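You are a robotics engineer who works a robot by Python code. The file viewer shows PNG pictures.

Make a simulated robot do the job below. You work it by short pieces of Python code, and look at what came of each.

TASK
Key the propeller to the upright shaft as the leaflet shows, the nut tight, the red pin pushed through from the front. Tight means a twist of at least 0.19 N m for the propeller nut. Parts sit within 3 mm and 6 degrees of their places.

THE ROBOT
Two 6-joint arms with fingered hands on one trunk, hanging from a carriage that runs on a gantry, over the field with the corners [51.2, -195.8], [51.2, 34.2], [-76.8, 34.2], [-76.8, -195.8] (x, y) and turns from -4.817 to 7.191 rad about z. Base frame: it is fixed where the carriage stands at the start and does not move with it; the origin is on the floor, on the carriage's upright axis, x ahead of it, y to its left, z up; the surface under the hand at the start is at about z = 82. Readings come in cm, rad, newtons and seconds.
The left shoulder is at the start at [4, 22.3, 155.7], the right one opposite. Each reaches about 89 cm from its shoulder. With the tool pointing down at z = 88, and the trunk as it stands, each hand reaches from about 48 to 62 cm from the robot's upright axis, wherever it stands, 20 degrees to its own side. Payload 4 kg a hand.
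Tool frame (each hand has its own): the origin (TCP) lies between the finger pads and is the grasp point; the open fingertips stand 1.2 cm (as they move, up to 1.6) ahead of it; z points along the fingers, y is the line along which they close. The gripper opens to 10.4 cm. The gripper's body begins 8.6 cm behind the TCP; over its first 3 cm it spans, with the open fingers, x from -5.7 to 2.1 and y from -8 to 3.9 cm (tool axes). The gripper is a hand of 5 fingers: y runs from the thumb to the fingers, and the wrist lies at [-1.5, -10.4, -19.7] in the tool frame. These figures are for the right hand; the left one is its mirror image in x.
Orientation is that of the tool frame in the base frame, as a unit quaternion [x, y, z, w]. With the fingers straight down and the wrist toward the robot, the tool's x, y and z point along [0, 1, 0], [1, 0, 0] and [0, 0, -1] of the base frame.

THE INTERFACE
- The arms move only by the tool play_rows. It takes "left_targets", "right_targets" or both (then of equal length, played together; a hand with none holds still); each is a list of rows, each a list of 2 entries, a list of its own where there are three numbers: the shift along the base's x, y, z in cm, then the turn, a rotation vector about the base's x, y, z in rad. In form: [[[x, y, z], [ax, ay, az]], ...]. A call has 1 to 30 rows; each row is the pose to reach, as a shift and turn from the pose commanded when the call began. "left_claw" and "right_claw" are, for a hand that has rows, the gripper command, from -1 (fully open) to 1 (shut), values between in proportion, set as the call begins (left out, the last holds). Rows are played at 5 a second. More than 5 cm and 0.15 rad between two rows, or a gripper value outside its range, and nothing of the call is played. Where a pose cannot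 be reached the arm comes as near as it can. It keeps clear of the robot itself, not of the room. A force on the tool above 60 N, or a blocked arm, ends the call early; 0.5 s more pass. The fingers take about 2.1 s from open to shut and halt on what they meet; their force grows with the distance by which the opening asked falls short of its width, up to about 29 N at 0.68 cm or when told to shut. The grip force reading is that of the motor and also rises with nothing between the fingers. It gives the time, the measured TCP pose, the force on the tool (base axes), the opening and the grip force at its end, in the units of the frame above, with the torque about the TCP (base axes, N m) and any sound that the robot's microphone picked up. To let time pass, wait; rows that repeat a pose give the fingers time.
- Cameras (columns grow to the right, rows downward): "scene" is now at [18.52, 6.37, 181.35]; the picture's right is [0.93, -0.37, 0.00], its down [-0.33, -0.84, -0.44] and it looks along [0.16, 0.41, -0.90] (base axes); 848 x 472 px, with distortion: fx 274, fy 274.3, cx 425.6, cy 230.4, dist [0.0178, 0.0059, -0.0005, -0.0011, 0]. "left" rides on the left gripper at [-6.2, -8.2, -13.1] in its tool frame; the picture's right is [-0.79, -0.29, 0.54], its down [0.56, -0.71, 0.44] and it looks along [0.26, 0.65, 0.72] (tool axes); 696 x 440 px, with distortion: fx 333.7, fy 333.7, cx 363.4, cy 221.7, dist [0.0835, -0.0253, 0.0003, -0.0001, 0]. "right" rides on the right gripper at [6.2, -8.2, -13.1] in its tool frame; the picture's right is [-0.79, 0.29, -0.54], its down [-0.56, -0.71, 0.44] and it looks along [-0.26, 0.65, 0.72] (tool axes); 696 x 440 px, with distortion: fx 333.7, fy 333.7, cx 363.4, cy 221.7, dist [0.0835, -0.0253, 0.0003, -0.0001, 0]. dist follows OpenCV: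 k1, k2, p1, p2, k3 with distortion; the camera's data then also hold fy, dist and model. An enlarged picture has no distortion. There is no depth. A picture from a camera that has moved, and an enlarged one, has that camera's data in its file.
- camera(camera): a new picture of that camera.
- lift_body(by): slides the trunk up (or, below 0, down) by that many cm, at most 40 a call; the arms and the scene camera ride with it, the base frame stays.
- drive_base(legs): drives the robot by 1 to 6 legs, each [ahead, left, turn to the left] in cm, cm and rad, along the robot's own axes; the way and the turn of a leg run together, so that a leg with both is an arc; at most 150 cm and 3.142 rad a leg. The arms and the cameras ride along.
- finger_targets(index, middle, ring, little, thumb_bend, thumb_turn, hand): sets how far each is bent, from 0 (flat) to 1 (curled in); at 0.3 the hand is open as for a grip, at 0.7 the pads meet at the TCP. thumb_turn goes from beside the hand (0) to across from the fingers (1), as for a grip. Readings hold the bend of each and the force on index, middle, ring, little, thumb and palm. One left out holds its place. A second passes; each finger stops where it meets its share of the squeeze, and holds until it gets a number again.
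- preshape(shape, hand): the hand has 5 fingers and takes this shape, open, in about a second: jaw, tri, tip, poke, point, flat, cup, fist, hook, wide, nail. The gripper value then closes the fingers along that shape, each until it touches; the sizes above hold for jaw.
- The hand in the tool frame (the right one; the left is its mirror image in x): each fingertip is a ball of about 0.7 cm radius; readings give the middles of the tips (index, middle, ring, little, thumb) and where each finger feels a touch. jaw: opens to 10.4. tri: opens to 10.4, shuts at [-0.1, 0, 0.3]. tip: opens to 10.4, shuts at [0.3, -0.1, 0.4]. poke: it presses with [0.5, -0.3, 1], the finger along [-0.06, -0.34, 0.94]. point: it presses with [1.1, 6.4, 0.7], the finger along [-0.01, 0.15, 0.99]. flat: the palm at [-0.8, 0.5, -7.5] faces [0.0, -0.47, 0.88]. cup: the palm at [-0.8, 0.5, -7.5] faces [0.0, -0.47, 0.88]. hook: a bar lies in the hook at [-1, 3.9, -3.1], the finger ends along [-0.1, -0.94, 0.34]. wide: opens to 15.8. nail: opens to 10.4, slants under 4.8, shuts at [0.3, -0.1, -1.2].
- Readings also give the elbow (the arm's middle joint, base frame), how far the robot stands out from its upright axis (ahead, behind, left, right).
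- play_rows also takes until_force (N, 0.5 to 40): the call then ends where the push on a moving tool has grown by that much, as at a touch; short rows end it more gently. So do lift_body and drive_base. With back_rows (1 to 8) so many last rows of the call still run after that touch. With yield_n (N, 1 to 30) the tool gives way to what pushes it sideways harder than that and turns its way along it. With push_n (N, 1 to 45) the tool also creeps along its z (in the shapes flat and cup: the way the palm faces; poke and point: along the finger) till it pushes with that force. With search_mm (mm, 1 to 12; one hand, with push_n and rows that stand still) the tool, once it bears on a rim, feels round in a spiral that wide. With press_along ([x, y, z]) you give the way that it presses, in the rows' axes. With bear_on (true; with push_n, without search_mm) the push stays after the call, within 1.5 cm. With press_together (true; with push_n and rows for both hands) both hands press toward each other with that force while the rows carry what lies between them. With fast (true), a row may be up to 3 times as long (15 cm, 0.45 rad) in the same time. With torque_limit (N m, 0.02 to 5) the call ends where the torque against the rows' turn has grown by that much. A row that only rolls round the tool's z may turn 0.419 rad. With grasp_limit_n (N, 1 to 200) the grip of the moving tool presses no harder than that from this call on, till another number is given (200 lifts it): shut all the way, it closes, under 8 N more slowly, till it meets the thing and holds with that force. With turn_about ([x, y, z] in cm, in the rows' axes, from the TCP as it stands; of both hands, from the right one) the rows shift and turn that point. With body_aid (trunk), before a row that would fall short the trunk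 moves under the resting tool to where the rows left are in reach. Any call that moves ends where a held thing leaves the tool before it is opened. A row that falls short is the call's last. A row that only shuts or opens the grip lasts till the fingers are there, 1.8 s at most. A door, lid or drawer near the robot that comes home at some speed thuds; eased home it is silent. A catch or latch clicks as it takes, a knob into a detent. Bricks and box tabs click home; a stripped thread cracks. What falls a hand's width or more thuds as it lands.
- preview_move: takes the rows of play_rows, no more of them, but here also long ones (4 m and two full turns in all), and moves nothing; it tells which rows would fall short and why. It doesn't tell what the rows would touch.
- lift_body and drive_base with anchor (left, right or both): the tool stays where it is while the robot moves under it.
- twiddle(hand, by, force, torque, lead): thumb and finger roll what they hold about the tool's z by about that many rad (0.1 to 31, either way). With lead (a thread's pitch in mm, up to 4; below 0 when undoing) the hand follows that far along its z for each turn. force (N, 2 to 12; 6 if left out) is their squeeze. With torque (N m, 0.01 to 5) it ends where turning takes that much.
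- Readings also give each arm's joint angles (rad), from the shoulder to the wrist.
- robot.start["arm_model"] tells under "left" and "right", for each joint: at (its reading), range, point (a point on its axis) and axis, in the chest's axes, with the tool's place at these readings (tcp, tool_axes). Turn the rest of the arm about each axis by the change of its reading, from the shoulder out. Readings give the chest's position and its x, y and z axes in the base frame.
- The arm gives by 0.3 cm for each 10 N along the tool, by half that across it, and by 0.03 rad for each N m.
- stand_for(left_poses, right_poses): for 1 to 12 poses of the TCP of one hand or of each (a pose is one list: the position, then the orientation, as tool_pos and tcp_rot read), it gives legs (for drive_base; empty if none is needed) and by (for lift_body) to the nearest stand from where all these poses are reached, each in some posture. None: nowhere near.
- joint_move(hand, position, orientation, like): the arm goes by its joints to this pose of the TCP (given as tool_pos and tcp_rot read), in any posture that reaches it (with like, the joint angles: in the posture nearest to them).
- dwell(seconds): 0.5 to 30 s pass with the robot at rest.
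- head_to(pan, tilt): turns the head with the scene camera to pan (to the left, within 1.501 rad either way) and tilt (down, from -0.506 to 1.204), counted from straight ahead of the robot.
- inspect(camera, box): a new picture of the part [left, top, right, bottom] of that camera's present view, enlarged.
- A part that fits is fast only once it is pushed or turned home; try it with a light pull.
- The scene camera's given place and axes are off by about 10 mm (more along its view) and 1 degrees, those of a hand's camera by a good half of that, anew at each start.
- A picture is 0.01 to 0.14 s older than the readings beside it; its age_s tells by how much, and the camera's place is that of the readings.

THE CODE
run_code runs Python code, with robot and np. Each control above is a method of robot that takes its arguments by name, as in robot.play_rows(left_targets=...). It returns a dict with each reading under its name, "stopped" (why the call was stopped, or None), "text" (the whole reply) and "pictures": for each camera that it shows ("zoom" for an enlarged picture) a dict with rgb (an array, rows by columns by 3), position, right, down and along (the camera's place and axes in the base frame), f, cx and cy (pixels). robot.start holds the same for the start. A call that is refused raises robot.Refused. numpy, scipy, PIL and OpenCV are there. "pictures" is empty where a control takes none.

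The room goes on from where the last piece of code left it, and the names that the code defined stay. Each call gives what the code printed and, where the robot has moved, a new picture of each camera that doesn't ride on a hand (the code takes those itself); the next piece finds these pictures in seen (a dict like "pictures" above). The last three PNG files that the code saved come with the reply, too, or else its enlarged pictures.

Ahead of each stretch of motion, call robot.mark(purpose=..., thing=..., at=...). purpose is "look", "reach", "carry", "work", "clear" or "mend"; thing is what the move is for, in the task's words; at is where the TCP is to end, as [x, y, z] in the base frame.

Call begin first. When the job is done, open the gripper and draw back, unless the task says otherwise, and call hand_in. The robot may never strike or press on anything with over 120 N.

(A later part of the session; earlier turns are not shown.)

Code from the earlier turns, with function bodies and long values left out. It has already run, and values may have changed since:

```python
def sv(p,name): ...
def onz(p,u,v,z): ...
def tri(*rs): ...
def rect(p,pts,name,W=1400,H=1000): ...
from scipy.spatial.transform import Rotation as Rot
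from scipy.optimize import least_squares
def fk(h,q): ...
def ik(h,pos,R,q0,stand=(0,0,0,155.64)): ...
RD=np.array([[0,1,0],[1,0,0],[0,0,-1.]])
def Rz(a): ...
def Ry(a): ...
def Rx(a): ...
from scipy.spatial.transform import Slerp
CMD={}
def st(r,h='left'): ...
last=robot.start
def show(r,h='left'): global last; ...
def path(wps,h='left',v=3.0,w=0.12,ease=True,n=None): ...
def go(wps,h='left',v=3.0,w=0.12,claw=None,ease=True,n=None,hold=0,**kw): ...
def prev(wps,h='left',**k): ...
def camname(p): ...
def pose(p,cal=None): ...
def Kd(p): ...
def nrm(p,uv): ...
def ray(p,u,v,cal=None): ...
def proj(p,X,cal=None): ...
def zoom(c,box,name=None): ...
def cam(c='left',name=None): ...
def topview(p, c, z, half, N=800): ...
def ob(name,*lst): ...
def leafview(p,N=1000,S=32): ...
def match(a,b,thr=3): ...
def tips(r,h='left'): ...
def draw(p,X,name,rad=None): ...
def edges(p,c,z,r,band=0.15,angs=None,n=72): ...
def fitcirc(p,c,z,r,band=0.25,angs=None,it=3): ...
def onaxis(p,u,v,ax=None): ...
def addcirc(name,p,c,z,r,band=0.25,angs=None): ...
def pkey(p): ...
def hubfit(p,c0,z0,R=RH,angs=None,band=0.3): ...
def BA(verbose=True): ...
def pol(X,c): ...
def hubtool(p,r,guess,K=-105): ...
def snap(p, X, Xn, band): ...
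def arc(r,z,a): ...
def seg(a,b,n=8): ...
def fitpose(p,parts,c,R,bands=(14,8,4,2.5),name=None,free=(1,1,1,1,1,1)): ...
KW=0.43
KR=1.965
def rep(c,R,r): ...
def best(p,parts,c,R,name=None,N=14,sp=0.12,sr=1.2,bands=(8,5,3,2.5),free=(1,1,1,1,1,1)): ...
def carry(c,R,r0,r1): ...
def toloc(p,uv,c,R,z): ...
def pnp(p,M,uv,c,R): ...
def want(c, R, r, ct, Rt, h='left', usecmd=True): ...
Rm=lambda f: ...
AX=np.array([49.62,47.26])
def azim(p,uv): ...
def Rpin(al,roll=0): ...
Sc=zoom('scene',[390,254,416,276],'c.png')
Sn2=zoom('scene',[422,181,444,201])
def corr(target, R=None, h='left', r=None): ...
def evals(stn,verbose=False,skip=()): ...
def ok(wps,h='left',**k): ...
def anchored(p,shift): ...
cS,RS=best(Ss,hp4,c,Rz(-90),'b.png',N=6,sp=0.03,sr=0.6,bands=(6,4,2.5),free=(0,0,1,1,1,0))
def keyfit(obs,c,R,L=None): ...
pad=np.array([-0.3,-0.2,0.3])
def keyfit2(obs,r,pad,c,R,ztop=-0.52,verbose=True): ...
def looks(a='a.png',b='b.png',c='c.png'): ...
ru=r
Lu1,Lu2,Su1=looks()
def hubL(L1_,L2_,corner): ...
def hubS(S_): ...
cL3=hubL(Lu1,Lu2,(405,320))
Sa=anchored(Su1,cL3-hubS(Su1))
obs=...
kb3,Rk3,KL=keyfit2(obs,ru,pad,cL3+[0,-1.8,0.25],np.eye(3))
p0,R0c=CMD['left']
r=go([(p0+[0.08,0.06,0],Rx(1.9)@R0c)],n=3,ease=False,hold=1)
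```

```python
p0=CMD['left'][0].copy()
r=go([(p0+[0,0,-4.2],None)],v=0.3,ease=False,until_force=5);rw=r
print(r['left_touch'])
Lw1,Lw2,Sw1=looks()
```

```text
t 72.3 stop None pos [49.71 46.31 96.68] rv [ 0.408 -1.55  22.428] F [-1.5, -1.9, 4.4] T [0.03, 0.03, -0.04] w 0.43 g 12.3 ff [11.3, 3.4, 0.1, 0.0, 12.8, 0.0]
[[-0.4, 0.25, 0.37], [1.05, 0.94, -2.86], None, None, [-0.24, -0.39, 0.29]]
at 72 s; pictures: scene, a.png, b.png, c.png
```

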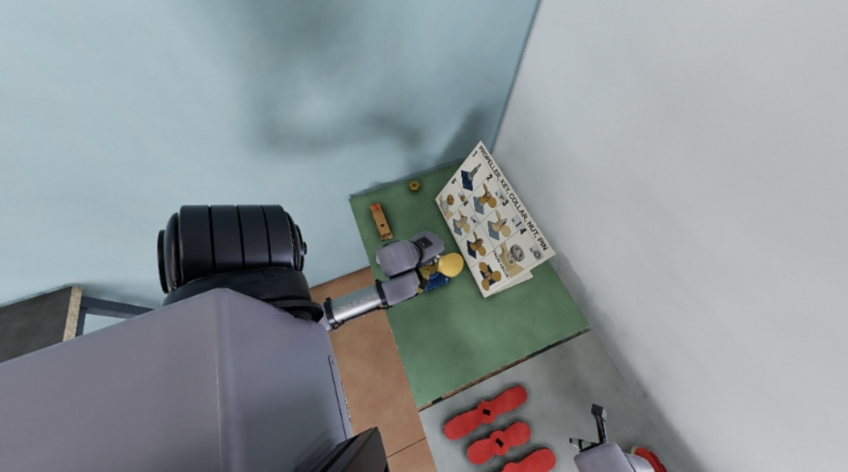

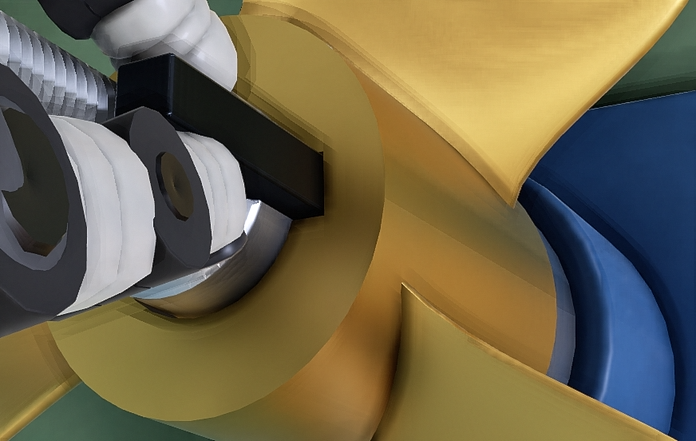

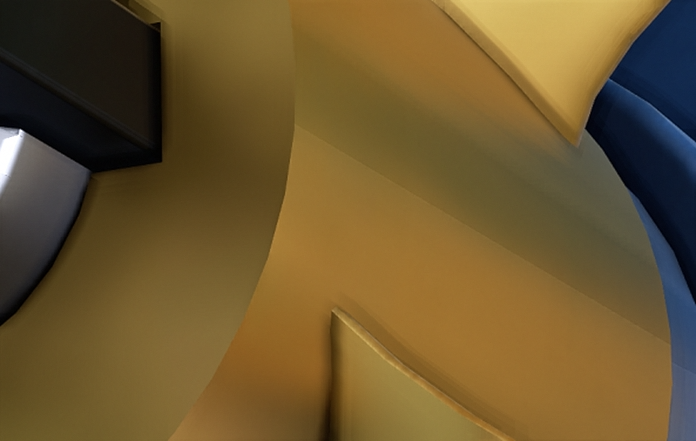

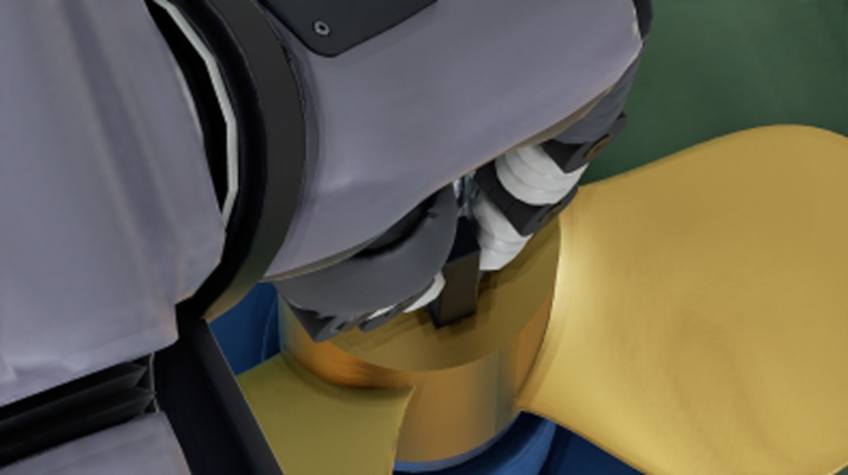

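```python
robot.mark(purpose='clear',thing='key',at=[49.7,46.2,101.8])
p0=CMD['left'][0].copy()
r=go([(p0+[0,-0.05,0.6],None)],n=3,ease=False,claw=0.5)
r=go([(p0+[0,-0.2,5.4],None)],v=2.0);rx=r
Lx1,Lx2,Sx1=looks()
```

```text
t 74.0 stop None pos [49.83 46.29 97.18] rv [ 0.163 -1.305 22.587] F [0.4, -0.4, 0.2] T [0.02, -0.02, -0.02] w 2.67 g 0.1 ff [0.1, 0.4, 0.0, 0.0, 0.1, 0.1]
t 75.3 stop None pos [ 49.84  46.26 101.9 ] rv [ 0.163 -1.305 22.587] F [0.3, 0.0, 0.6] T [-0.03, 0.02, 0.01] w 2.67 g 0.1 ff [0.1, 0.0, 0.0, 0.0, 0.1, 0.0]
at 75 s; pictures: scene, a.png, b.png, c.png
```

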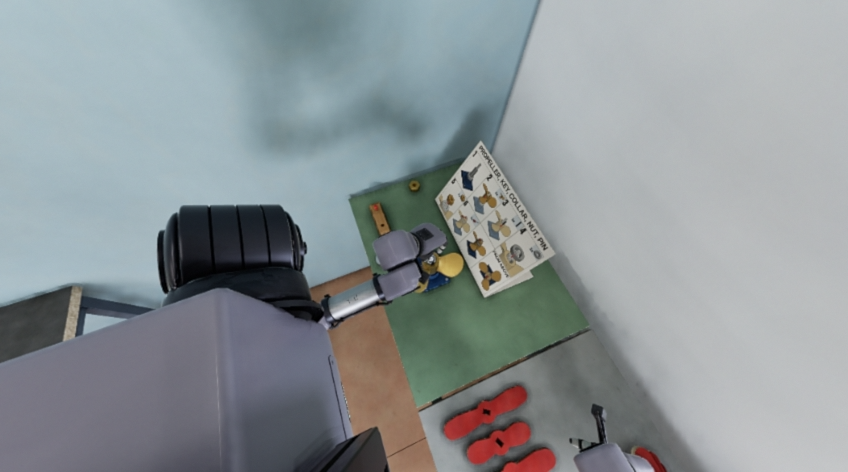

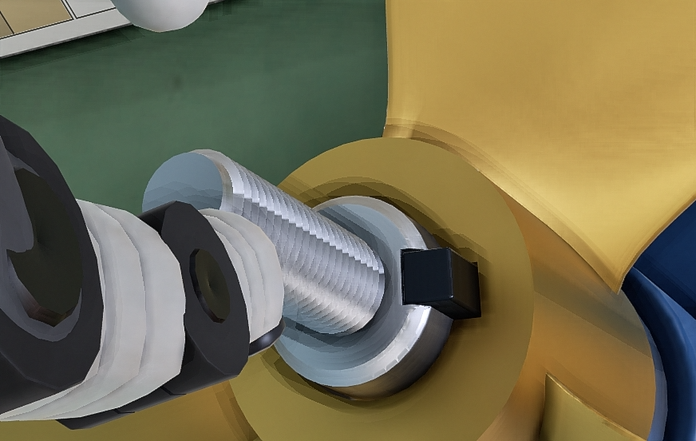

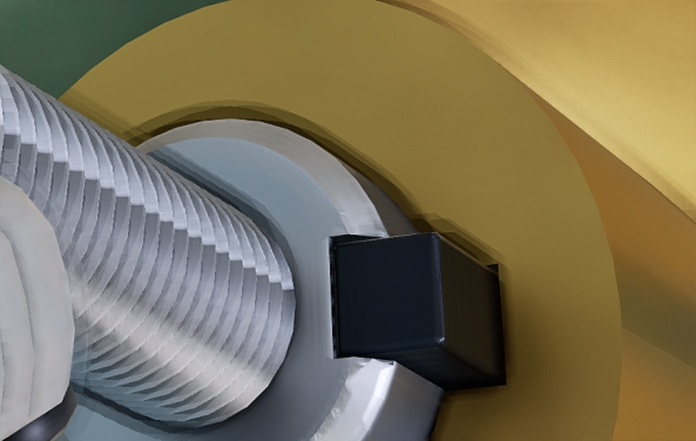

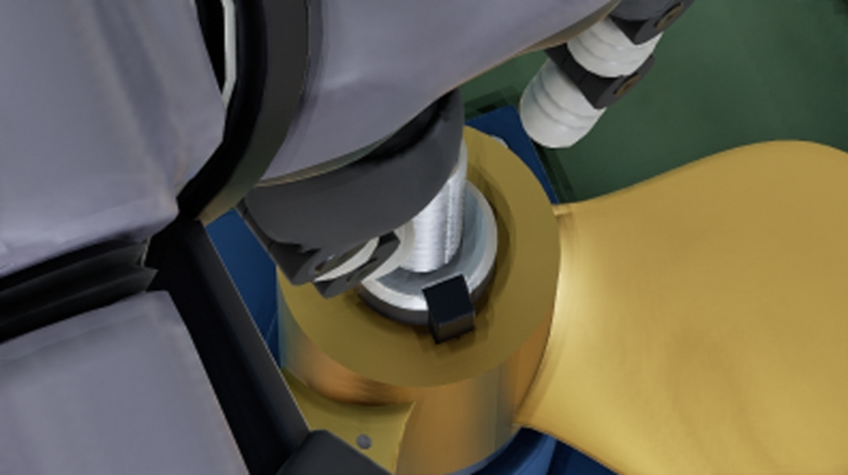

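```python
c=onz(Sc,416,232,83.15);cc,rr,m,n=fitcirc(Sc,c,83.15,2.63,0.2,np.arange(-30,200,4.));print(cc,rr,fitcirc(Sc,cc,83.15,1.54,0.15))
print(pol((onz(Sc,496,190,83.15)+onz(Sc,505,225,83.15))/2,np.r_[cc,83.15]))
Rc=Rz(85)@RD
tc=np.array([35.8,58.0,0])-Rc@np.array([0.05,-0.4,0]);tc[2]=86.3
wps=[((42,53,101.5),Rz(50)@RD),((36.6,57.6,93),Rz(78)@RD),(tc,Rc)]
ok(wps)
robot.mark(purpose='reach',thing='collar',at=[float(tc[0]),float(tc[1]),83.1])
r=robot.preshape(shape='tri',hand='left');show(r)
r=go(wps,claw=-0.45,v=2.6);ry=r
Ly=cam('left','a.png');Ly1=zoom('left',[320,240,500,400],'b.png')
print(r['left_fingertips'])
```

```text
[35.659 57.767] 2.633168246362902 (array([35.659, 57.773]), np.float64(1.5345364598138402), 0.00323809739487102, 70)
[ 1.961 -5.092  0.   ]
t 76.2 stop None pos [ 49.85  46.27 101.93] rv [ 0.163 -1.305 22.587] F [0.3, 0.8, 0.1] T [-0.01, 0.0, 0.01] w 10.01 g 0.0 ff [0.0, 0.0, 0.0, 0.0, 0.0, 0.0]
t 79.6 stop None pos [36.   58.56 86.2 ] rv [-0.267 -0.089 84.842] F [0.3, -0.1, -0.2] T [0.0, -0.02, 0.0] w 7.53 g 0.1 ff [0.0, 0.0, 0.0, 0.0, 0.0, 0.0]
[[-0.97, 4.57, 0.42], [1.03, 4.49, 0.48], [2.55, -0.76, -5.51], [4.17, -1.01, -6.15], [0.01, -4.57, 0.27]]
at 80 s; pictures: scene, a.png, b.png
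```

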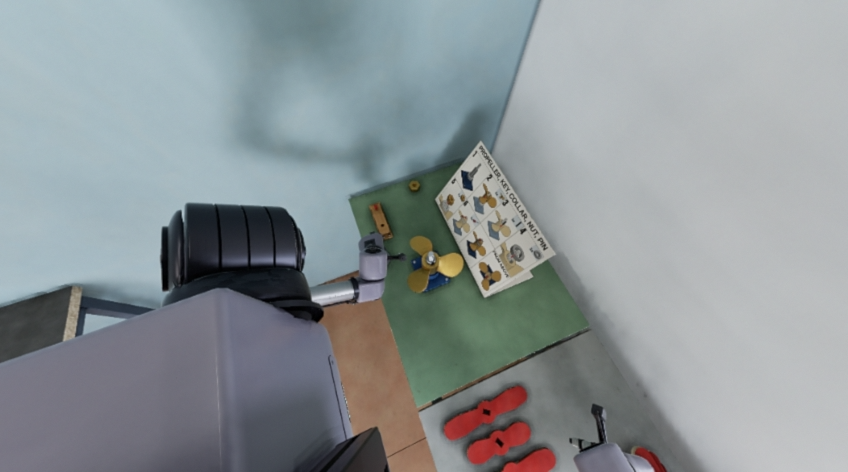

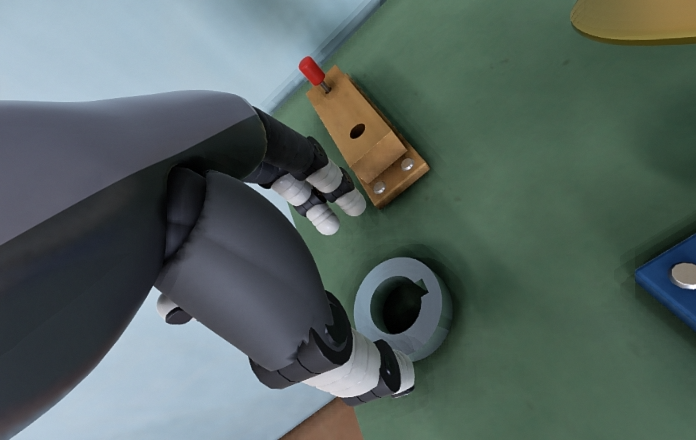

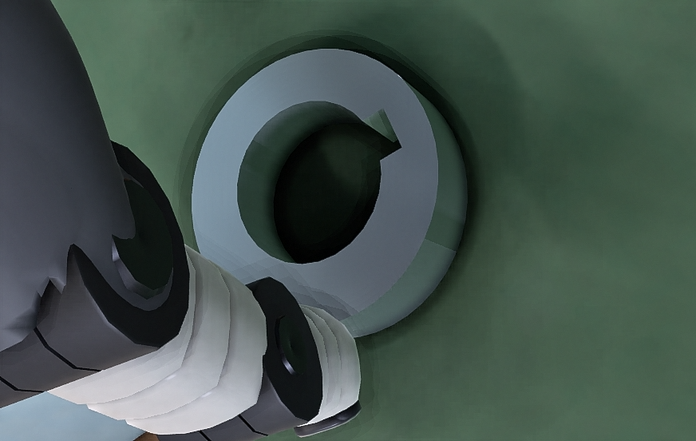

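```python
RC=2.633
c=onz(Ly1,312,182,83.15)
colparts=[arc(RC,0,np.r_[np.arange(-85,185,4)]),arc(1.54,0,np.arange(22,340,6)),seg((KR,-KW,0),(KR,KW,0)),seg((1.48,KW,0),(KR,KW,0),5),seg((1.48,-KW,0),(KR,-KW,0),5)]
cy_,Ry_=best(Ly1,colparts,c,Rz(-5),'a.png',N=8,sp=0.06,sr=1.5,bands=(10,6,4,2.5),free=(0,0,1,1,1,1));rep(cy_,Ry_,ry)
for T in (1.1,1.2,1.3,1.4,1.5):
    M,Tt=arc(RC,-T,np.arange(-90,0,5));e,n,okk=snap(Ly1,cy_+M@Ry_.T,cy_+(M+0.02*Tt)@Ry_.T,6);print(T,np.median(((proj(Ly1,cy_+M@Ry_.T)-e)*n).sum(1)))
print(pol((onz(Ly1,385,108,cy_[2])+onz(Ly1,402,147,cy_[2]))/2,cy_),np.linalg.norm(onz(Ly1,385,108,cy_[2])-onz(Ly1,402,147,cy_[2])))
Sy0=cam('scene');uv=proj(Sy0,np.r_[AX,96])[0];Sy=zoom('scene',[uv[0]-12,uv[1]-9,uv[0]+12,uv[1]+11],'b.png')
Ly2=zoom('left',[280,45,370,145],'c.png')
```

```text
score 0.91 med 0.24
c [35.662 57.794 83.243] tool [ 0.28  -0.788  2.957] axis [0. 0.] key -5.638631552251002
1.1 -5.875000000000002
1.2 -4.250000000000009
1.3 -2.250000000000017
1.4 -0.4999999999999775
1.5 1.7499999999999976
[ 1.982 -6.08   0.   ] 0.841621904756984
at 80 s; pictures: a.png, b.png, c.png
```

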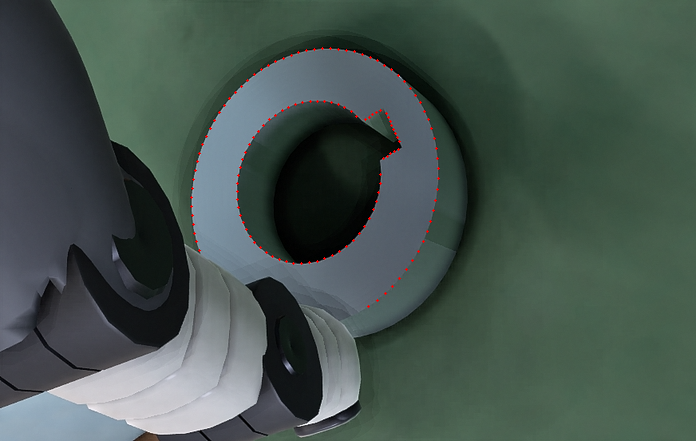

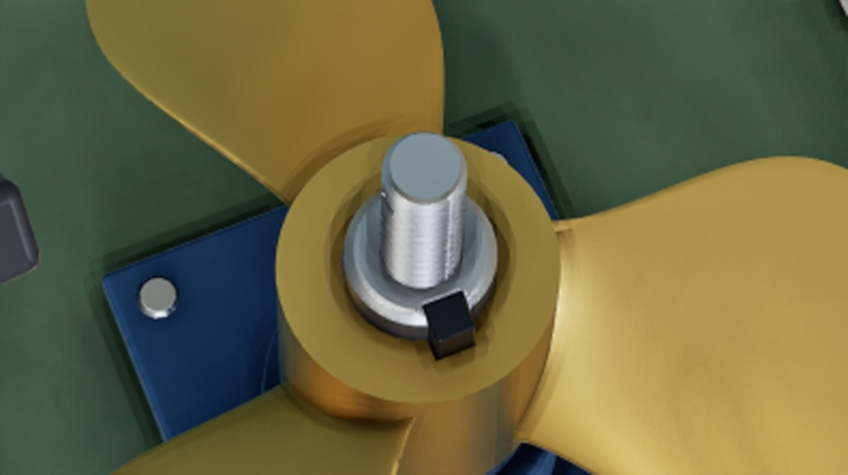

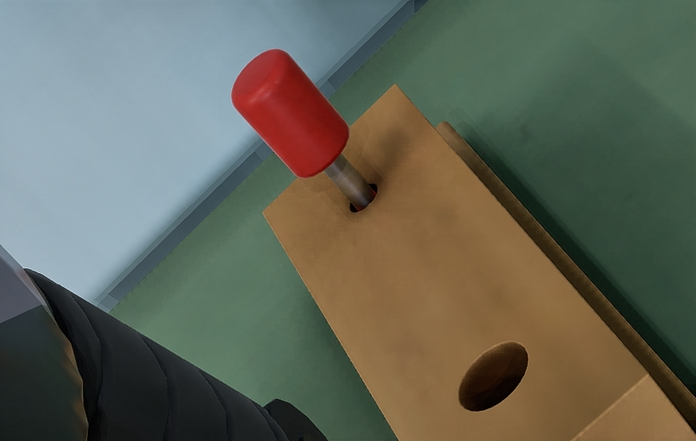

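```python
Rc=Rz(89)@RD
tc=cy_-Rc@np.array([-0.05,-0.45,0]);tc[2]=83.22
p,R=corr(tc,Rc);ok([(p,R)])
r=go([(p+[0,0,1.0],R),(p,R)],v=0.6,until_force=4)
r=go([(CMD['left'][0],None)],claw=1.0,n=1,hold=2,grasp_limit_n=14);rz=r
print(r['left_fingertips'],r['left_touch'],r['left_mean force'])
Lz=cam('left','a.png');Lz1=zoom('left',[285,205,465,365],'b.png')
```

```text
t 81.4 stop None pos [35.57 58.12 83.29] rv [-0.09   0.09  89.083] F [0.1, -0.1, -0.8] T [0.04, -0.03, -0.01] w 7.53 g 0.0 ff [0.0, 0.1, 0.0, 0.1, 0.0, 0.1]
t 83.7 stop None pos [35.57 58.13 83.29] rv [-0.09   0.09  89.083] F [-0.4, 0.1, 0.2] T [-0.03, -0.01, -0.04] w 4.19 g 13.4 ff [7.8, 7.1, 0.0, 0.1, 14.1, 0.0]
[[-0.81, 2.47, 0.4], [0.99, 2.33, 0.43], [2.55, -0.69, -6.15], [4.15, -1.04, -6.62], [0.03, -3.42, 0.39]] [[-0.74, 2.1, 0.34], [0.82, 1.95, 0.32], None, None, [-0.09, -3.1, 0.31]] [-0.15, 0.14, 0.0]
at 84 s; pictures: scene, a.png, b.png
```

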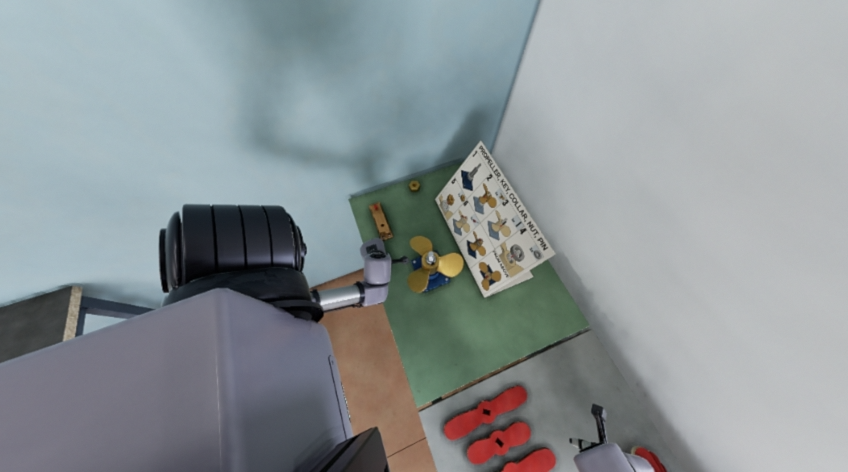

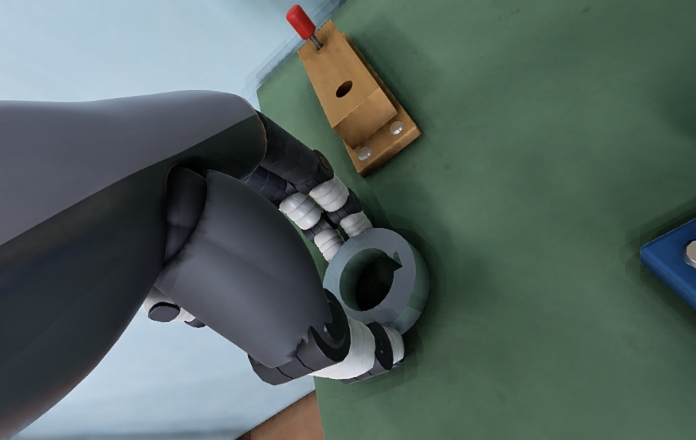

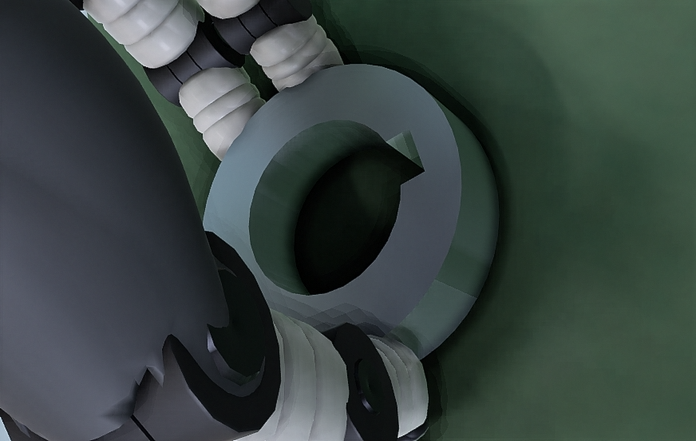

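```python
colp=[arc(RC,0,np.r_[np.arange(-80,160,4)]),arc(1.54,0,np.arange(22,340,6)),seg((KR,-KW,0),(KR,KW,0)),seg((1.48,KW,0),(KR,KW,0),5),seg((1.48,-KW,0),(KR,-KW,0),5),arc(RC,-1.42,np.arange(-75,5,4))]
cz,Rz_=best(Lz1,colp,onz(Lz1,326,206,83.24),Ry_,'a.png',N=8,sp=0.06,sr=1.0,bands=(10,6,4,2.5));rep(cz,Rz_,rz)
```

```text
score 0.89 med 0.22
c [35.772 57.795 83.355] tool [-0.207 -0.332 -0.064] axis [-0.104  0.031] key -4.698089064485024
at 84 s; pictures: a.png
```

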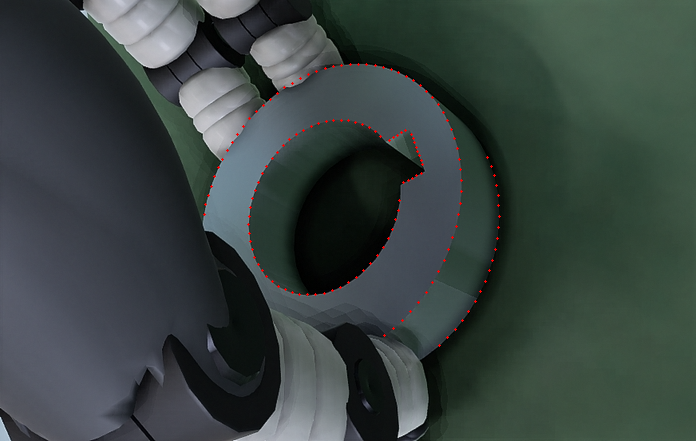

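```python
HUB=np.array([49.63,47.30,93.92])
p,R=want(cz,Rz_,rz,HUB+[0,0,8.2],Rz(-89.8));print(p)
p0,R0c=CMD['left']
Rm=lambda f:Slerp([0,1],Rot.from_matrix([R0c,R]))(f).as_matrix()
wps=[(p0+[0,0,3],Rm(0.03)),((37,57,94),Rm(0.35)),((41,53.5,100.5),Rm(0.65)),((46,49.5,102.6),Rm(0.9)),(p,R)]
ok(wps,v=2.2,w=0.1)
robot.mark(purpose='carry',thing='collar',at=[float(p[0]),float(p[1]),95.3])
r=go(wps,v=2.2,w=0.1);rA=r
LA1=zoom('left',[285,205,505,385],'a.png')
cA,RA=best(LA1,colp,*carry(cz,Rz_,rz,rA),'b.png',N=8,sp=0.06,sr=1.0,bands=(8,5,3,2.5));rep(cA,RA,rA)
```

```text
[ 49.881  47.479 102.086]
t 88.6 stop None pos [ 49.75  47.47 101.89] rv [ 0.162 -0.162  3.888] F [0.7, 0.9, -1.1] T [-0.01, -0.03, 0.01] w 4.08 g 13.7 ff [7.3, 6.8, 0.0, 0.0, 13.3, 0.0]
score 0.9 med 0.22
c [ 49.31   47.283 101.831] tool [-0.156 -0.452  0.058] axis [ 0.133 -0.633] key -89.6312499384508
at 89 s; pictures: scene, a.png, b.png
```

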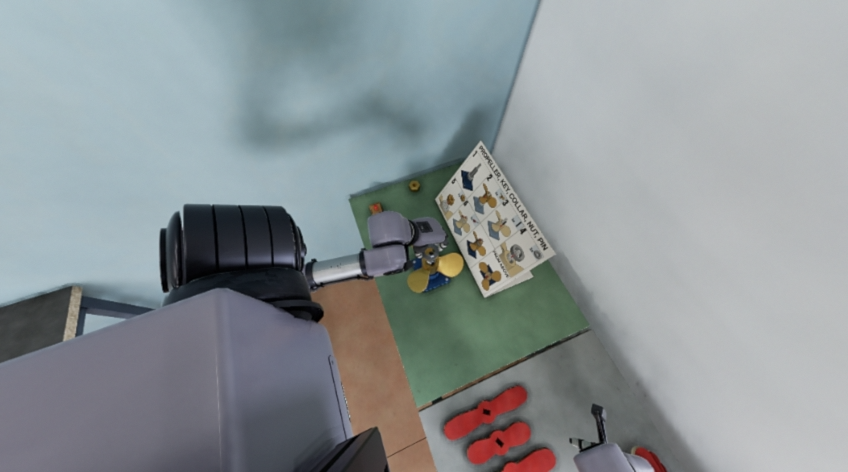

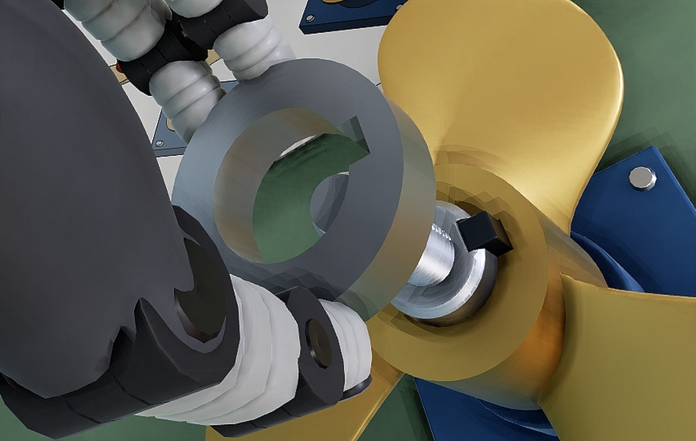

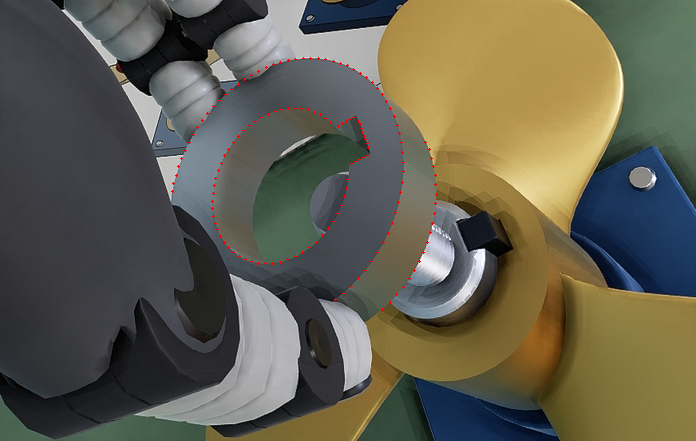

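```python
c=onz(LA1,503,257,93.9)+[KW,KR,0]
hA=best(LA1,[arc(2.83,0,np.arange(-125,40,3))],c,Rz(-89.7),'a.png',N=8,sp=0.05,sr=0,bands=(6,4,2.5),free=(0,0,0,1,1,0))[0];print(c,hA)
print([onz(LA1,*uv,94.92)-hA for uv in [(485,210),(497,238),(469,250),(457,223)]])
p,R=want(cA,RA,rA,hA+[0,0,2.85],Rz(-89.8));print(p-CMD['left'][0])
assert np.linalg.norm((p-CMD['left'][0])[:2])<0.6
r=go([(np.r_[p[:2],101.2],R),(p,R)],v=0.6,until_force=3);rB=r
LB1=zoom('left',[285,205,465,365],'b.png');LB2=zoom('left',[340,235,440,315],'c.png')
cB,RB=best(LB1,colp[:1]+colp[2:],*carry(cA,RA,rA,rB),N=6,sp=0.05,sr=0.6,bands=(5,3,2.5));rep(cB,RB,rB)
```

```text
score 0.85 med 0.24
[49.551 47.63  93.9  ] [49.642 47.299 93.9  ]
[array([ 0.35 , -1.931,  1.02 ]), array([-0.424, -1.921,  1.02 ]), array([-0.386, -1.161,  1.02 ]), array([ 0.376, -1.143,  1.02 ])]
[ 0.333  0.015 -5.082]
t 91.6 stop None pos [50.16 47.55 97.04] rv [-0.486  0.     3.972] F [-1.2, -0.3, -2.1] T [0.02, 0.0, 0.02] w 4.08 g 13.4 ff [7.3, 6.7, 0.0, 0.1, 13.4, 0.1]
score 0.39 med 0.56
c [49.582 47.485 97.033] tool [-0.025 -0.581  0.008] axis [-1.588  1.79 ] key -88.35518929470989
at 92 s; pictures: scene, a.png, b.png, c.png
```

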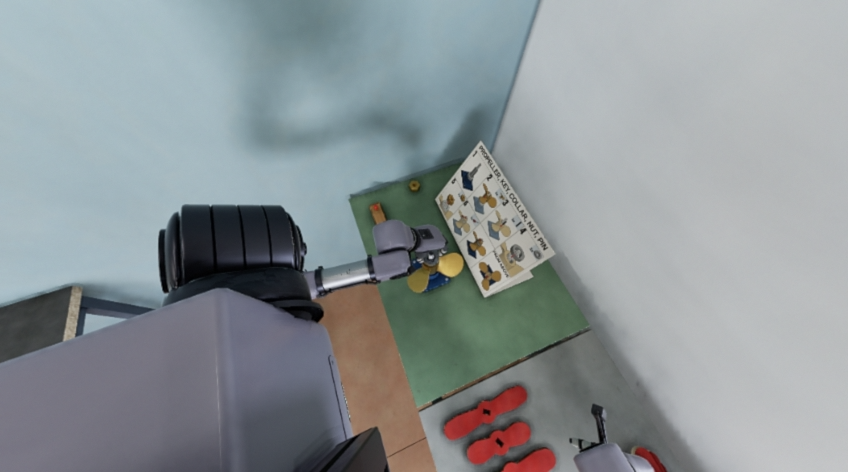

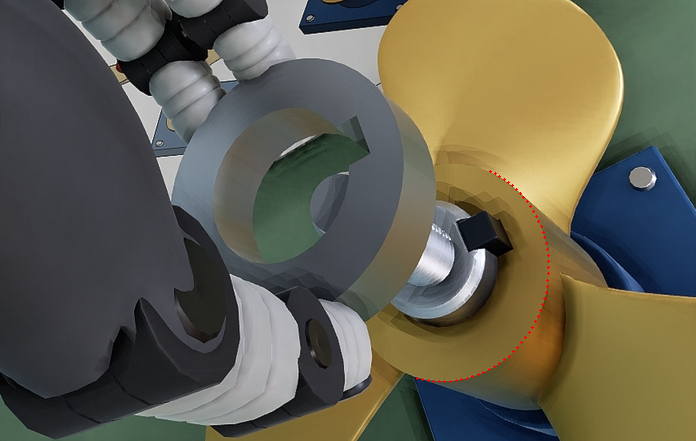

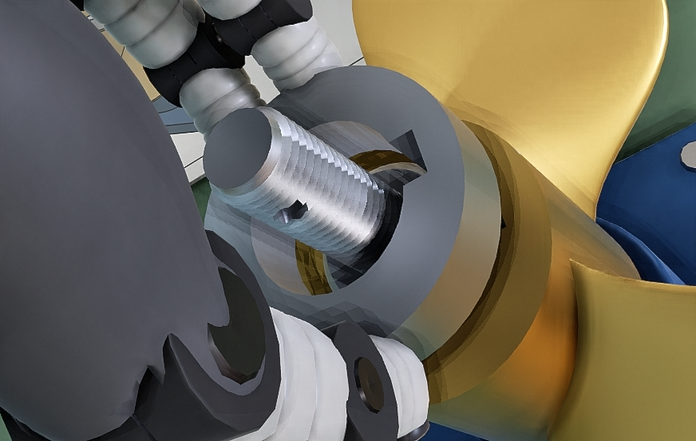

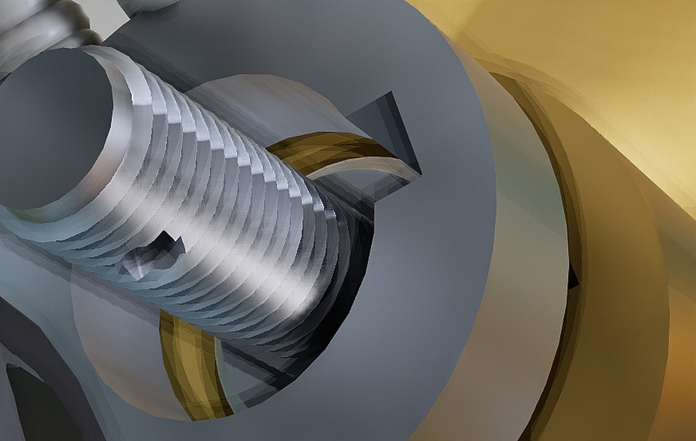

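```python
cB,RB=carry(cA,RA,rA,rB)
colp2=[arc(RC,0,np.r_[np.arange(-70,110,4)]),arc(1.54,0,np.arange(235,340,5)),arc(1.54,0,np.arange(22,60,5)),seg((KR,-KW,0),(KR,KW,0)),seg((1.48,KW,0),(KR,KW,0),5),seg((1.48,-KW,0),(KR,-KW,0),5),arc(RC,-1.42,np.arange(-85,5,4))]
cB,RB=best(LB1,colp2,cB,RB,'a.png',N=8,sp=0.03,sr=0.3,bands=(4,3,2.5));rep(cB,RB,rB)
hB=best(LB1,[arc(2.83,0,np.arange(-95,15,3))],hA,Rz(-89.7),N=8,sp=0.06,sr=0,bands=(8,4,2.5),free=(0,0,0,1,1,0))[0];print(hB,'rel',cB+RB@[0,0,-1.42]-hB)
print('stud',fitcirc(LB1,hB,99.5,0.66,0.12),onaxis(LB1,238,150,hB[:2]))
S=cam('scene');uv=proj(S,np.r_[AX,96])[0];SB=zoom('scene',[uv[0]-12,uv[1]-9,uv[0]+12,uv[1]+11],'b.png')
```

```text
score 0.36 med 0.71
c [49.794 47.334 96.836] tool [-0.189 -0.38   0.205] axis [-3.88   7.826] key -95.16015234213499
score 0.87 med 0.24
[49.594 47.473 93.9  ] rel [ 0.296 -0.333  1.533]
stud (array([49.609, 47.438]), np.float64(0.650194916857033), 0.005013277203129496, 66) [49.603 47.461 99.424]
at 92 s; pictures: a.png, b.png
```

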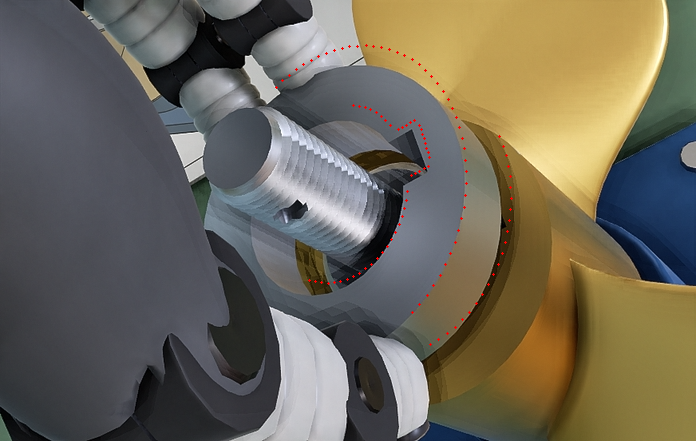

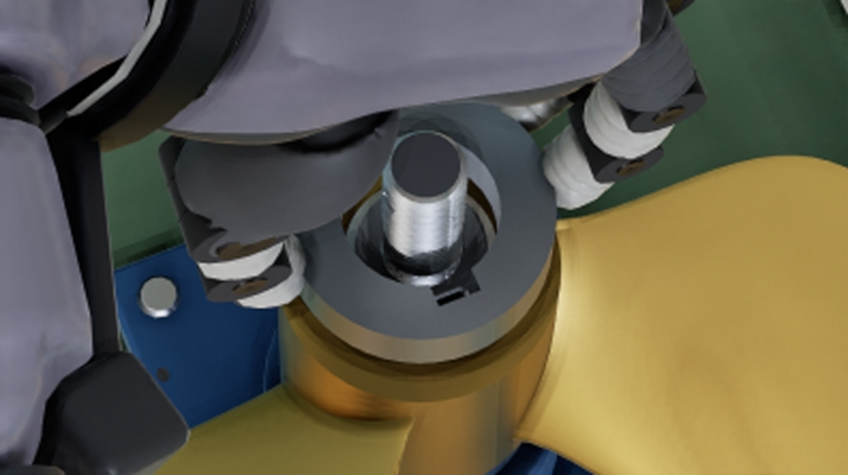

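```python
def carryc(c,R,pa,pb):
    o0,Q0=pose(pa);o1,Q1=pose(pb);D=Q1@Q0.T;return o1+D@(c-o0),D@R
def toolpose(p):
    # TCP pose at the time of a left picture
    Rn=np.stack([p['right'],p['down'],p['along']],1);Rr=Rn@CAMR.T;return np.array(p['position'])-Rr@CAMT,Rr
_P,_R=st(rz);CAMR=_R.T@np.stack([Lz1['right'],Lz1['down'],Lz1['along']],1);CAMT=_R.T@(Lz1['position']-_P);print(CAMT,toolpose(LB1)[0],toolpose(LA1)[0])
cB,RB=carryc(cA,RA,LA1,LB1);print(cB)
cB,RB=best(LB1,colp2,cB,RB,'a.png',N=5,sp=0.03,sr=0.3,bands=(4,3,2.5));print(cB,np.degrees(RB[:2,2]),np.degrees(np.arctan2(RB[1,0],RB[0,0])))
print('rel',cB+RB@[0,0,-1.42]-hB)
hS=hubS(Sy);print(hS)
zc=cB[2]-hB[2]+94
cS_,RS_=best(SB,[arc(RC,0,np.arange(-70,110,4)),arc(1.54,0,np.r_[np.arange(-90,-22,5),np.arange(22,110,5)]),seg((KR,-KW,0),(KR,KW,0))],np.r_[hS[:2]+(cB-hB)[:2],zc],Rz(-90),'b.png',N=6,sp=0.05,sr=0.5,bands=(6,4,2.5),free=(0,0,1,1,1,0));print(cS_-hS,np.degrees(np.arctan2(RS_[1,0],RS_[0,0])))
```

```text
[ -6.122  -8.199 -13.094] [49.935 47.8   96.886] [ 49.635  47.53  101.805]
[49.61  47.552 96.914]
score 0.87 med 0.22
[49.613 47.551 96.907] [ 0.157 -0.124] -89.47817981150581
rel [0.015 0.081 1.587]
score 0.83 med 0.25
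[49.607 47.236 94.   ]
score 0.72 med 0.21
[0.028 0.068 3.007] -89.23856996942506
at 92 s; pictures: a.png, b.png
```

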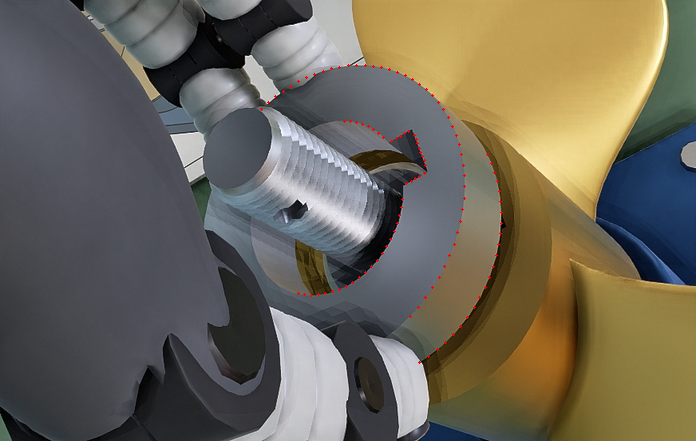

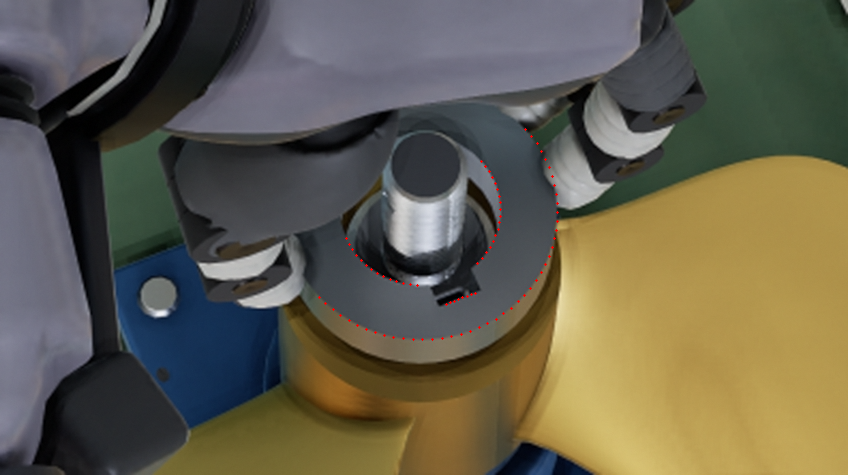

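```python
p0,R0c=CMD['left'];R=Rz(-0.4)@R0c
r=go([(p0+[-0.02,-0.085,-0.2],R),(p0+[-0.02,-0.085,-1.75],R)],v=0.15,ease=False,until_force=4);rC=r
print(CMD['left'][0]-p0)
LC1=zoom('left',[285,205,465,365],'a.png');LC2=zoom('left',[340,235,440,315],'b.png')
```

```text
t 94.8 stop stopped in row 12 (left hand): the force on the tool changed by as much as was asked; the commanded pose now lies on the row's line, as far along as the tool got pos [50.13 47.57 95.29] rv [-0.405 -0.081  3.486] F [-1.3, 1.0, 0.7] T [0.04, -0.07, -0.04] w 4.06 g 13.7 ff [7.6, 7.0, 0.0, 0.0, 14.0, 0.1]
[-0.084  0.076 -1.714]
at 95 s; pictures: scene, a.png, b.png
```

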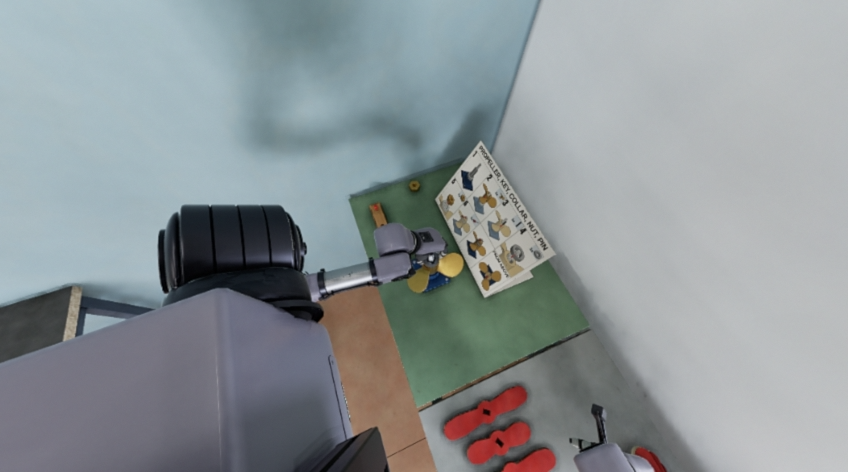

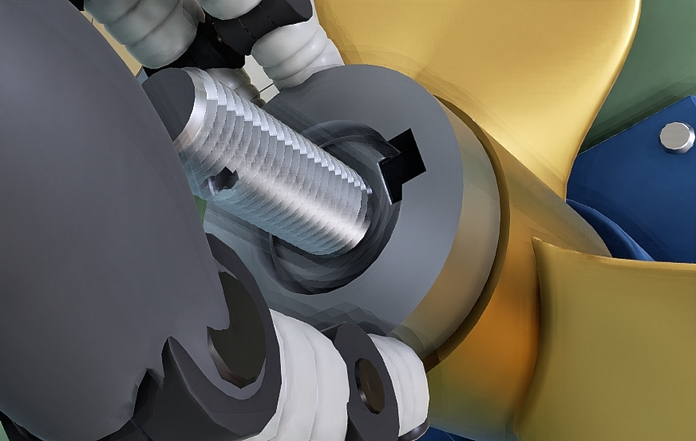

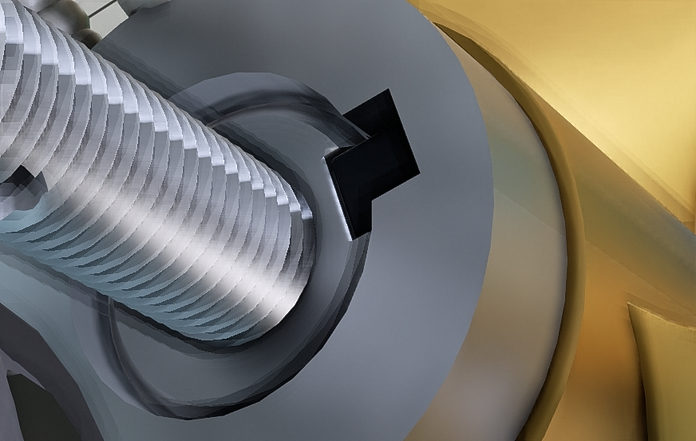

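```python
zn=83.7
NC=np.array([onz(Sn2,*uv,zn) for uv in [(0,0)]])
nut=np.array([57.3,82.7,83.7])
Rn=Rx(13)@Rz(8.7)@RD
tn=nut-Rn@np.array([0.05,-0.35,-0.3]);print(tn)
p0,R0c=CMD['left']
save=CMD['left'];CMD['left']=(p0,R0c)
wps=[(p0+[0,0,6.5],None),(p0+[0.8,3,8],None),((54,68,99),Rx(8)@Rz(7)@RD),(tn+[0,-1.6,7],Rn),(tn+[0,-0.9,3.8],Rn)]
ok(wps+[(tn,Rn)],v=3)
q=np.array(last['left_joint angles'])
stn=tuple(last['chest position'][:2])+(0,last['chest position'][2])
print(ik('left',tn,Rn,q,stn))
robot.mark(purpose='clear',thing='collar',at=(p0+[0,0,7]).tolist())
r=go([(p0+[0,0,0.1],None)],claw=-0.2,n=1)
LD1=zoom('left',[285,205,465,365],'c.png')
robot.mark(purpose='reach',thing='propeller nut',at=tn.tolist())
r=go(wps,v=3);rD=r
LD=cam('left','a.png');LD2=zoom('left',[330,250,490,390],'b.png');print(r['left_joint angles'],r['left_fingertips'])
```

```text
[57.654 82.771 83.408]
(array([ 0.206,  0.646,  0.   ,  0.617,  1.13 , -0.344, -0.84 ]), np.float64(3.753696339197747e-13), array([[ 23.36 ,  30.15 , 148.76 ],
       [ 23.36 ,  37.22 , 148.76 ],
       [ 25.04 ,  43.429, 140.691],
       [ 31.931,  57.925, 122.462],
       [ 36.721,  63.829, 115.456],
       [ 47.104,  78.244, 102.61 ],
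       [ 50.38 ,  79.716,  98.437]]))
t 95.5 stop None pos [50.15 47.48 95.41] rv [-0.405 -0.081  3.486] F [0.3, 0.1, -0.6] T [0.02, -0.03, -0.01] w 4.46 g 0.0 ff [0.3, 0.8, 0.1, 0.1, 0.5, 0.0]
t 100.6 stop None pos [57.62 81.77 87.09] rv [12.674 -1.3    8.612] F [-0.2, 0.1, -0.5] T [0.02, 0.01, 0.01] w 6.34 g 0.0 ff [0.0, 0.0, 0.1, 0.1, 0.0, 0.1]
[-0.026, 0.684, 0.0, 0.983, 0.768, -0.389, -0.312] [[-0.91, 3.75, 0.39], [1.04, 3.82, 0.41], [2.58, -0.72, -5.47], [4.19, -0.98, -6.11], [0.01, -3.99, 0.26]]
at 101 s; pictures: scene, c.png, a.png, b.png
```

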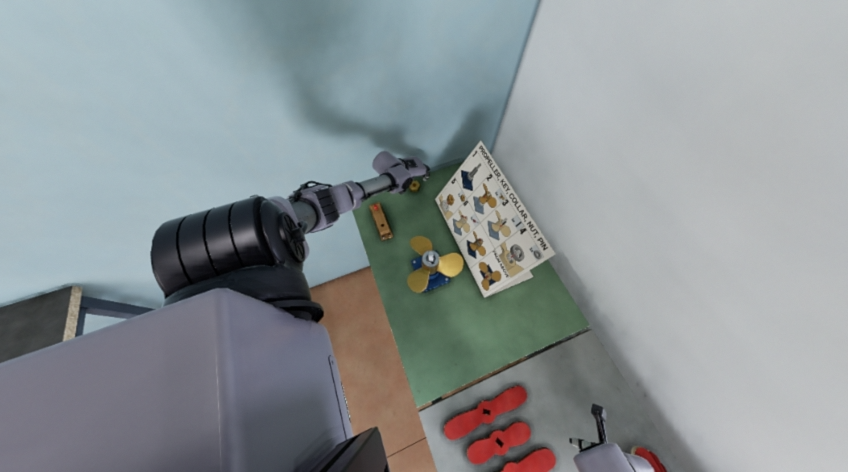

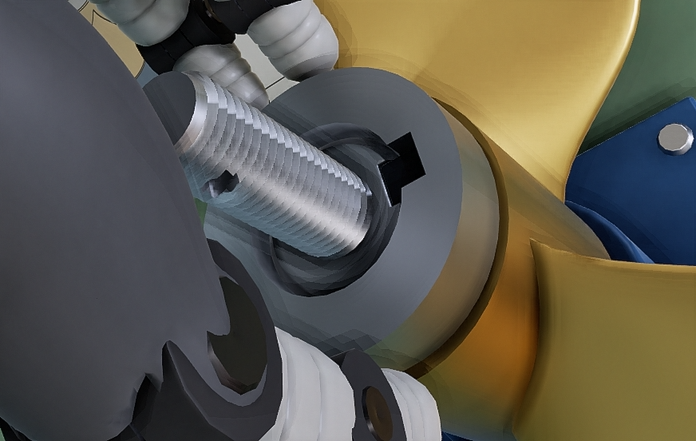

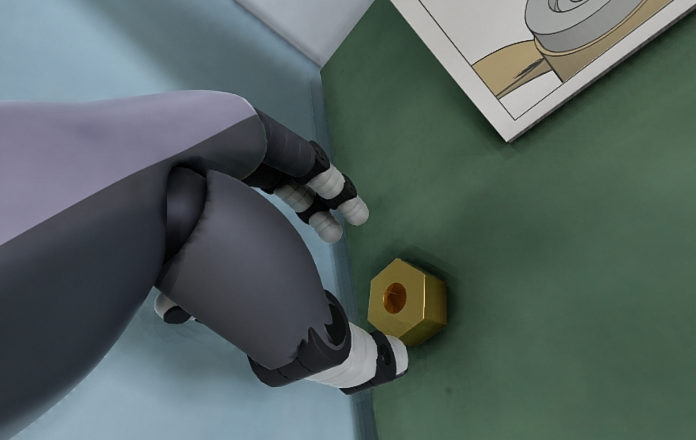

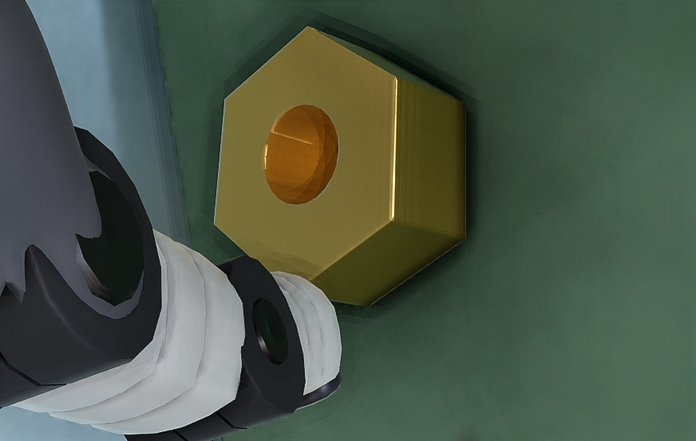

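```python
RN=2.26
def hexp(k,z): a=np.radians(30+60*k);return np.array([RN*np.cos(a),RN*np.sin(a),z])
obsN=[(0,0,(224,99)),(-1,0,(308,26)),(-2,0,(396,77)),(-3,0,(392,219)),(1,0,(215,223)),(-2,1,(464,100)),(-3,1,(465,238)),(-4,1,(369,306))]
print([onz(LD2,*uv,83.7) for _,b,uv in obsN if b==0])
def f(x): return np.concatenate([proj(LD2,x[:3]+Rz(x[3])@hexp(k,-b*x[4]))[0]-uv for k,b,uv in obsN])
s=least_squares(f,[57.3,82.7,83.7,8.7,1.9]);print(s.x,np.round(s.fun,1))
P,R=toolpose(LD2);print(P,R.T@(s.x[:3]-P),fitcirc(LD2,s.x[:2],s.x[2],0.82,0.15))
```

```text
[array([59.103, 84.056, 83.7  ]), array([59.457, 81.736, 83.7  ]), array([57.648, 80.278, 83.7  ]), array([55.517, 81.102, 83.7  ]), array([56.932, 84.839, 83.7  ])]
[57.108 82.298 84.053  9.309  1.962] [ 0.9 -0.  -0.5 -0.2 -0.4 -1.4  0.5  0.6 -0.4  0.7  0.5  1.7 -0.  -0.9 -0.8 -0.5]
[57.384 81.677 87.15 ] [-0.032 -0.282  3.158] (array([57.119, 82.324]), np.float64(0.8390695223652668), 0.00463775809591066, 66)
at 101 s; pictures: none, as the robot has not moved
```

```python
Rn=Rx(13)@Rz(9.3)@RD
tn=np.array([57.17,82.38,83.12])-Rn@np.array([0.08,-0.35,0.38])
p=CMD['left'][0]+(tn-P);R=Rn@toolpose(LD2)[1].T@CMD['left'][1];print(p-CMD['left'][0]);ok([(p,R)])
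r=go([(p,R)],v=0.7,until_force=4)
assert r['stopped'] is None
r=go([(CMD['left'][0],None)],claw=1.0,n=1,hold=2,grasp_limit_n=18);rE=r
print(r['left_fingertips'],r['left_touch'],r['left_mean force'])
LE=cam('left','a.png');LE1=zoom('left',[295,215,455,355],'b.png')
```

```text
[ 0.144  0.596 -3.665]
t 102.6 stop None pos [57.79 82.37 83.68] rv [13.245 -1.381  9.019] F [0.1, -0.2, -0.3] T [0.02, -0.01, -0.01] w 6.34 g 0.2 ff [0.0, 0.0, 0.0, 0.1, 0.1, 0.1]
t 105.1 stop None pos [57.76 82.28 83.57] rv [13.174 -1.464  8.945] F [-0.7, 0.4, -0.4] T [0.01, 0.04, 0.02] w 2.94 g 18.2 ff [9.7, 8.9, 0.1, 0.0, 19.0, 0.0]
[[-0.74, 1.65, 0.42], [0.98, 1.82, 0.38], [2.73, -0.63, -6.45], [4.23, -0.9, -6.85], [0.12, -3.14, 0.23]] [[-0.7, 1.35, 0.43], [0.99, 1.26, 0.32], None, None, [0.15, -2.62, 0.24]] [-0.39, 0.07, 0.29]
at 105 s; pictures: scene, a.png, b.png
```

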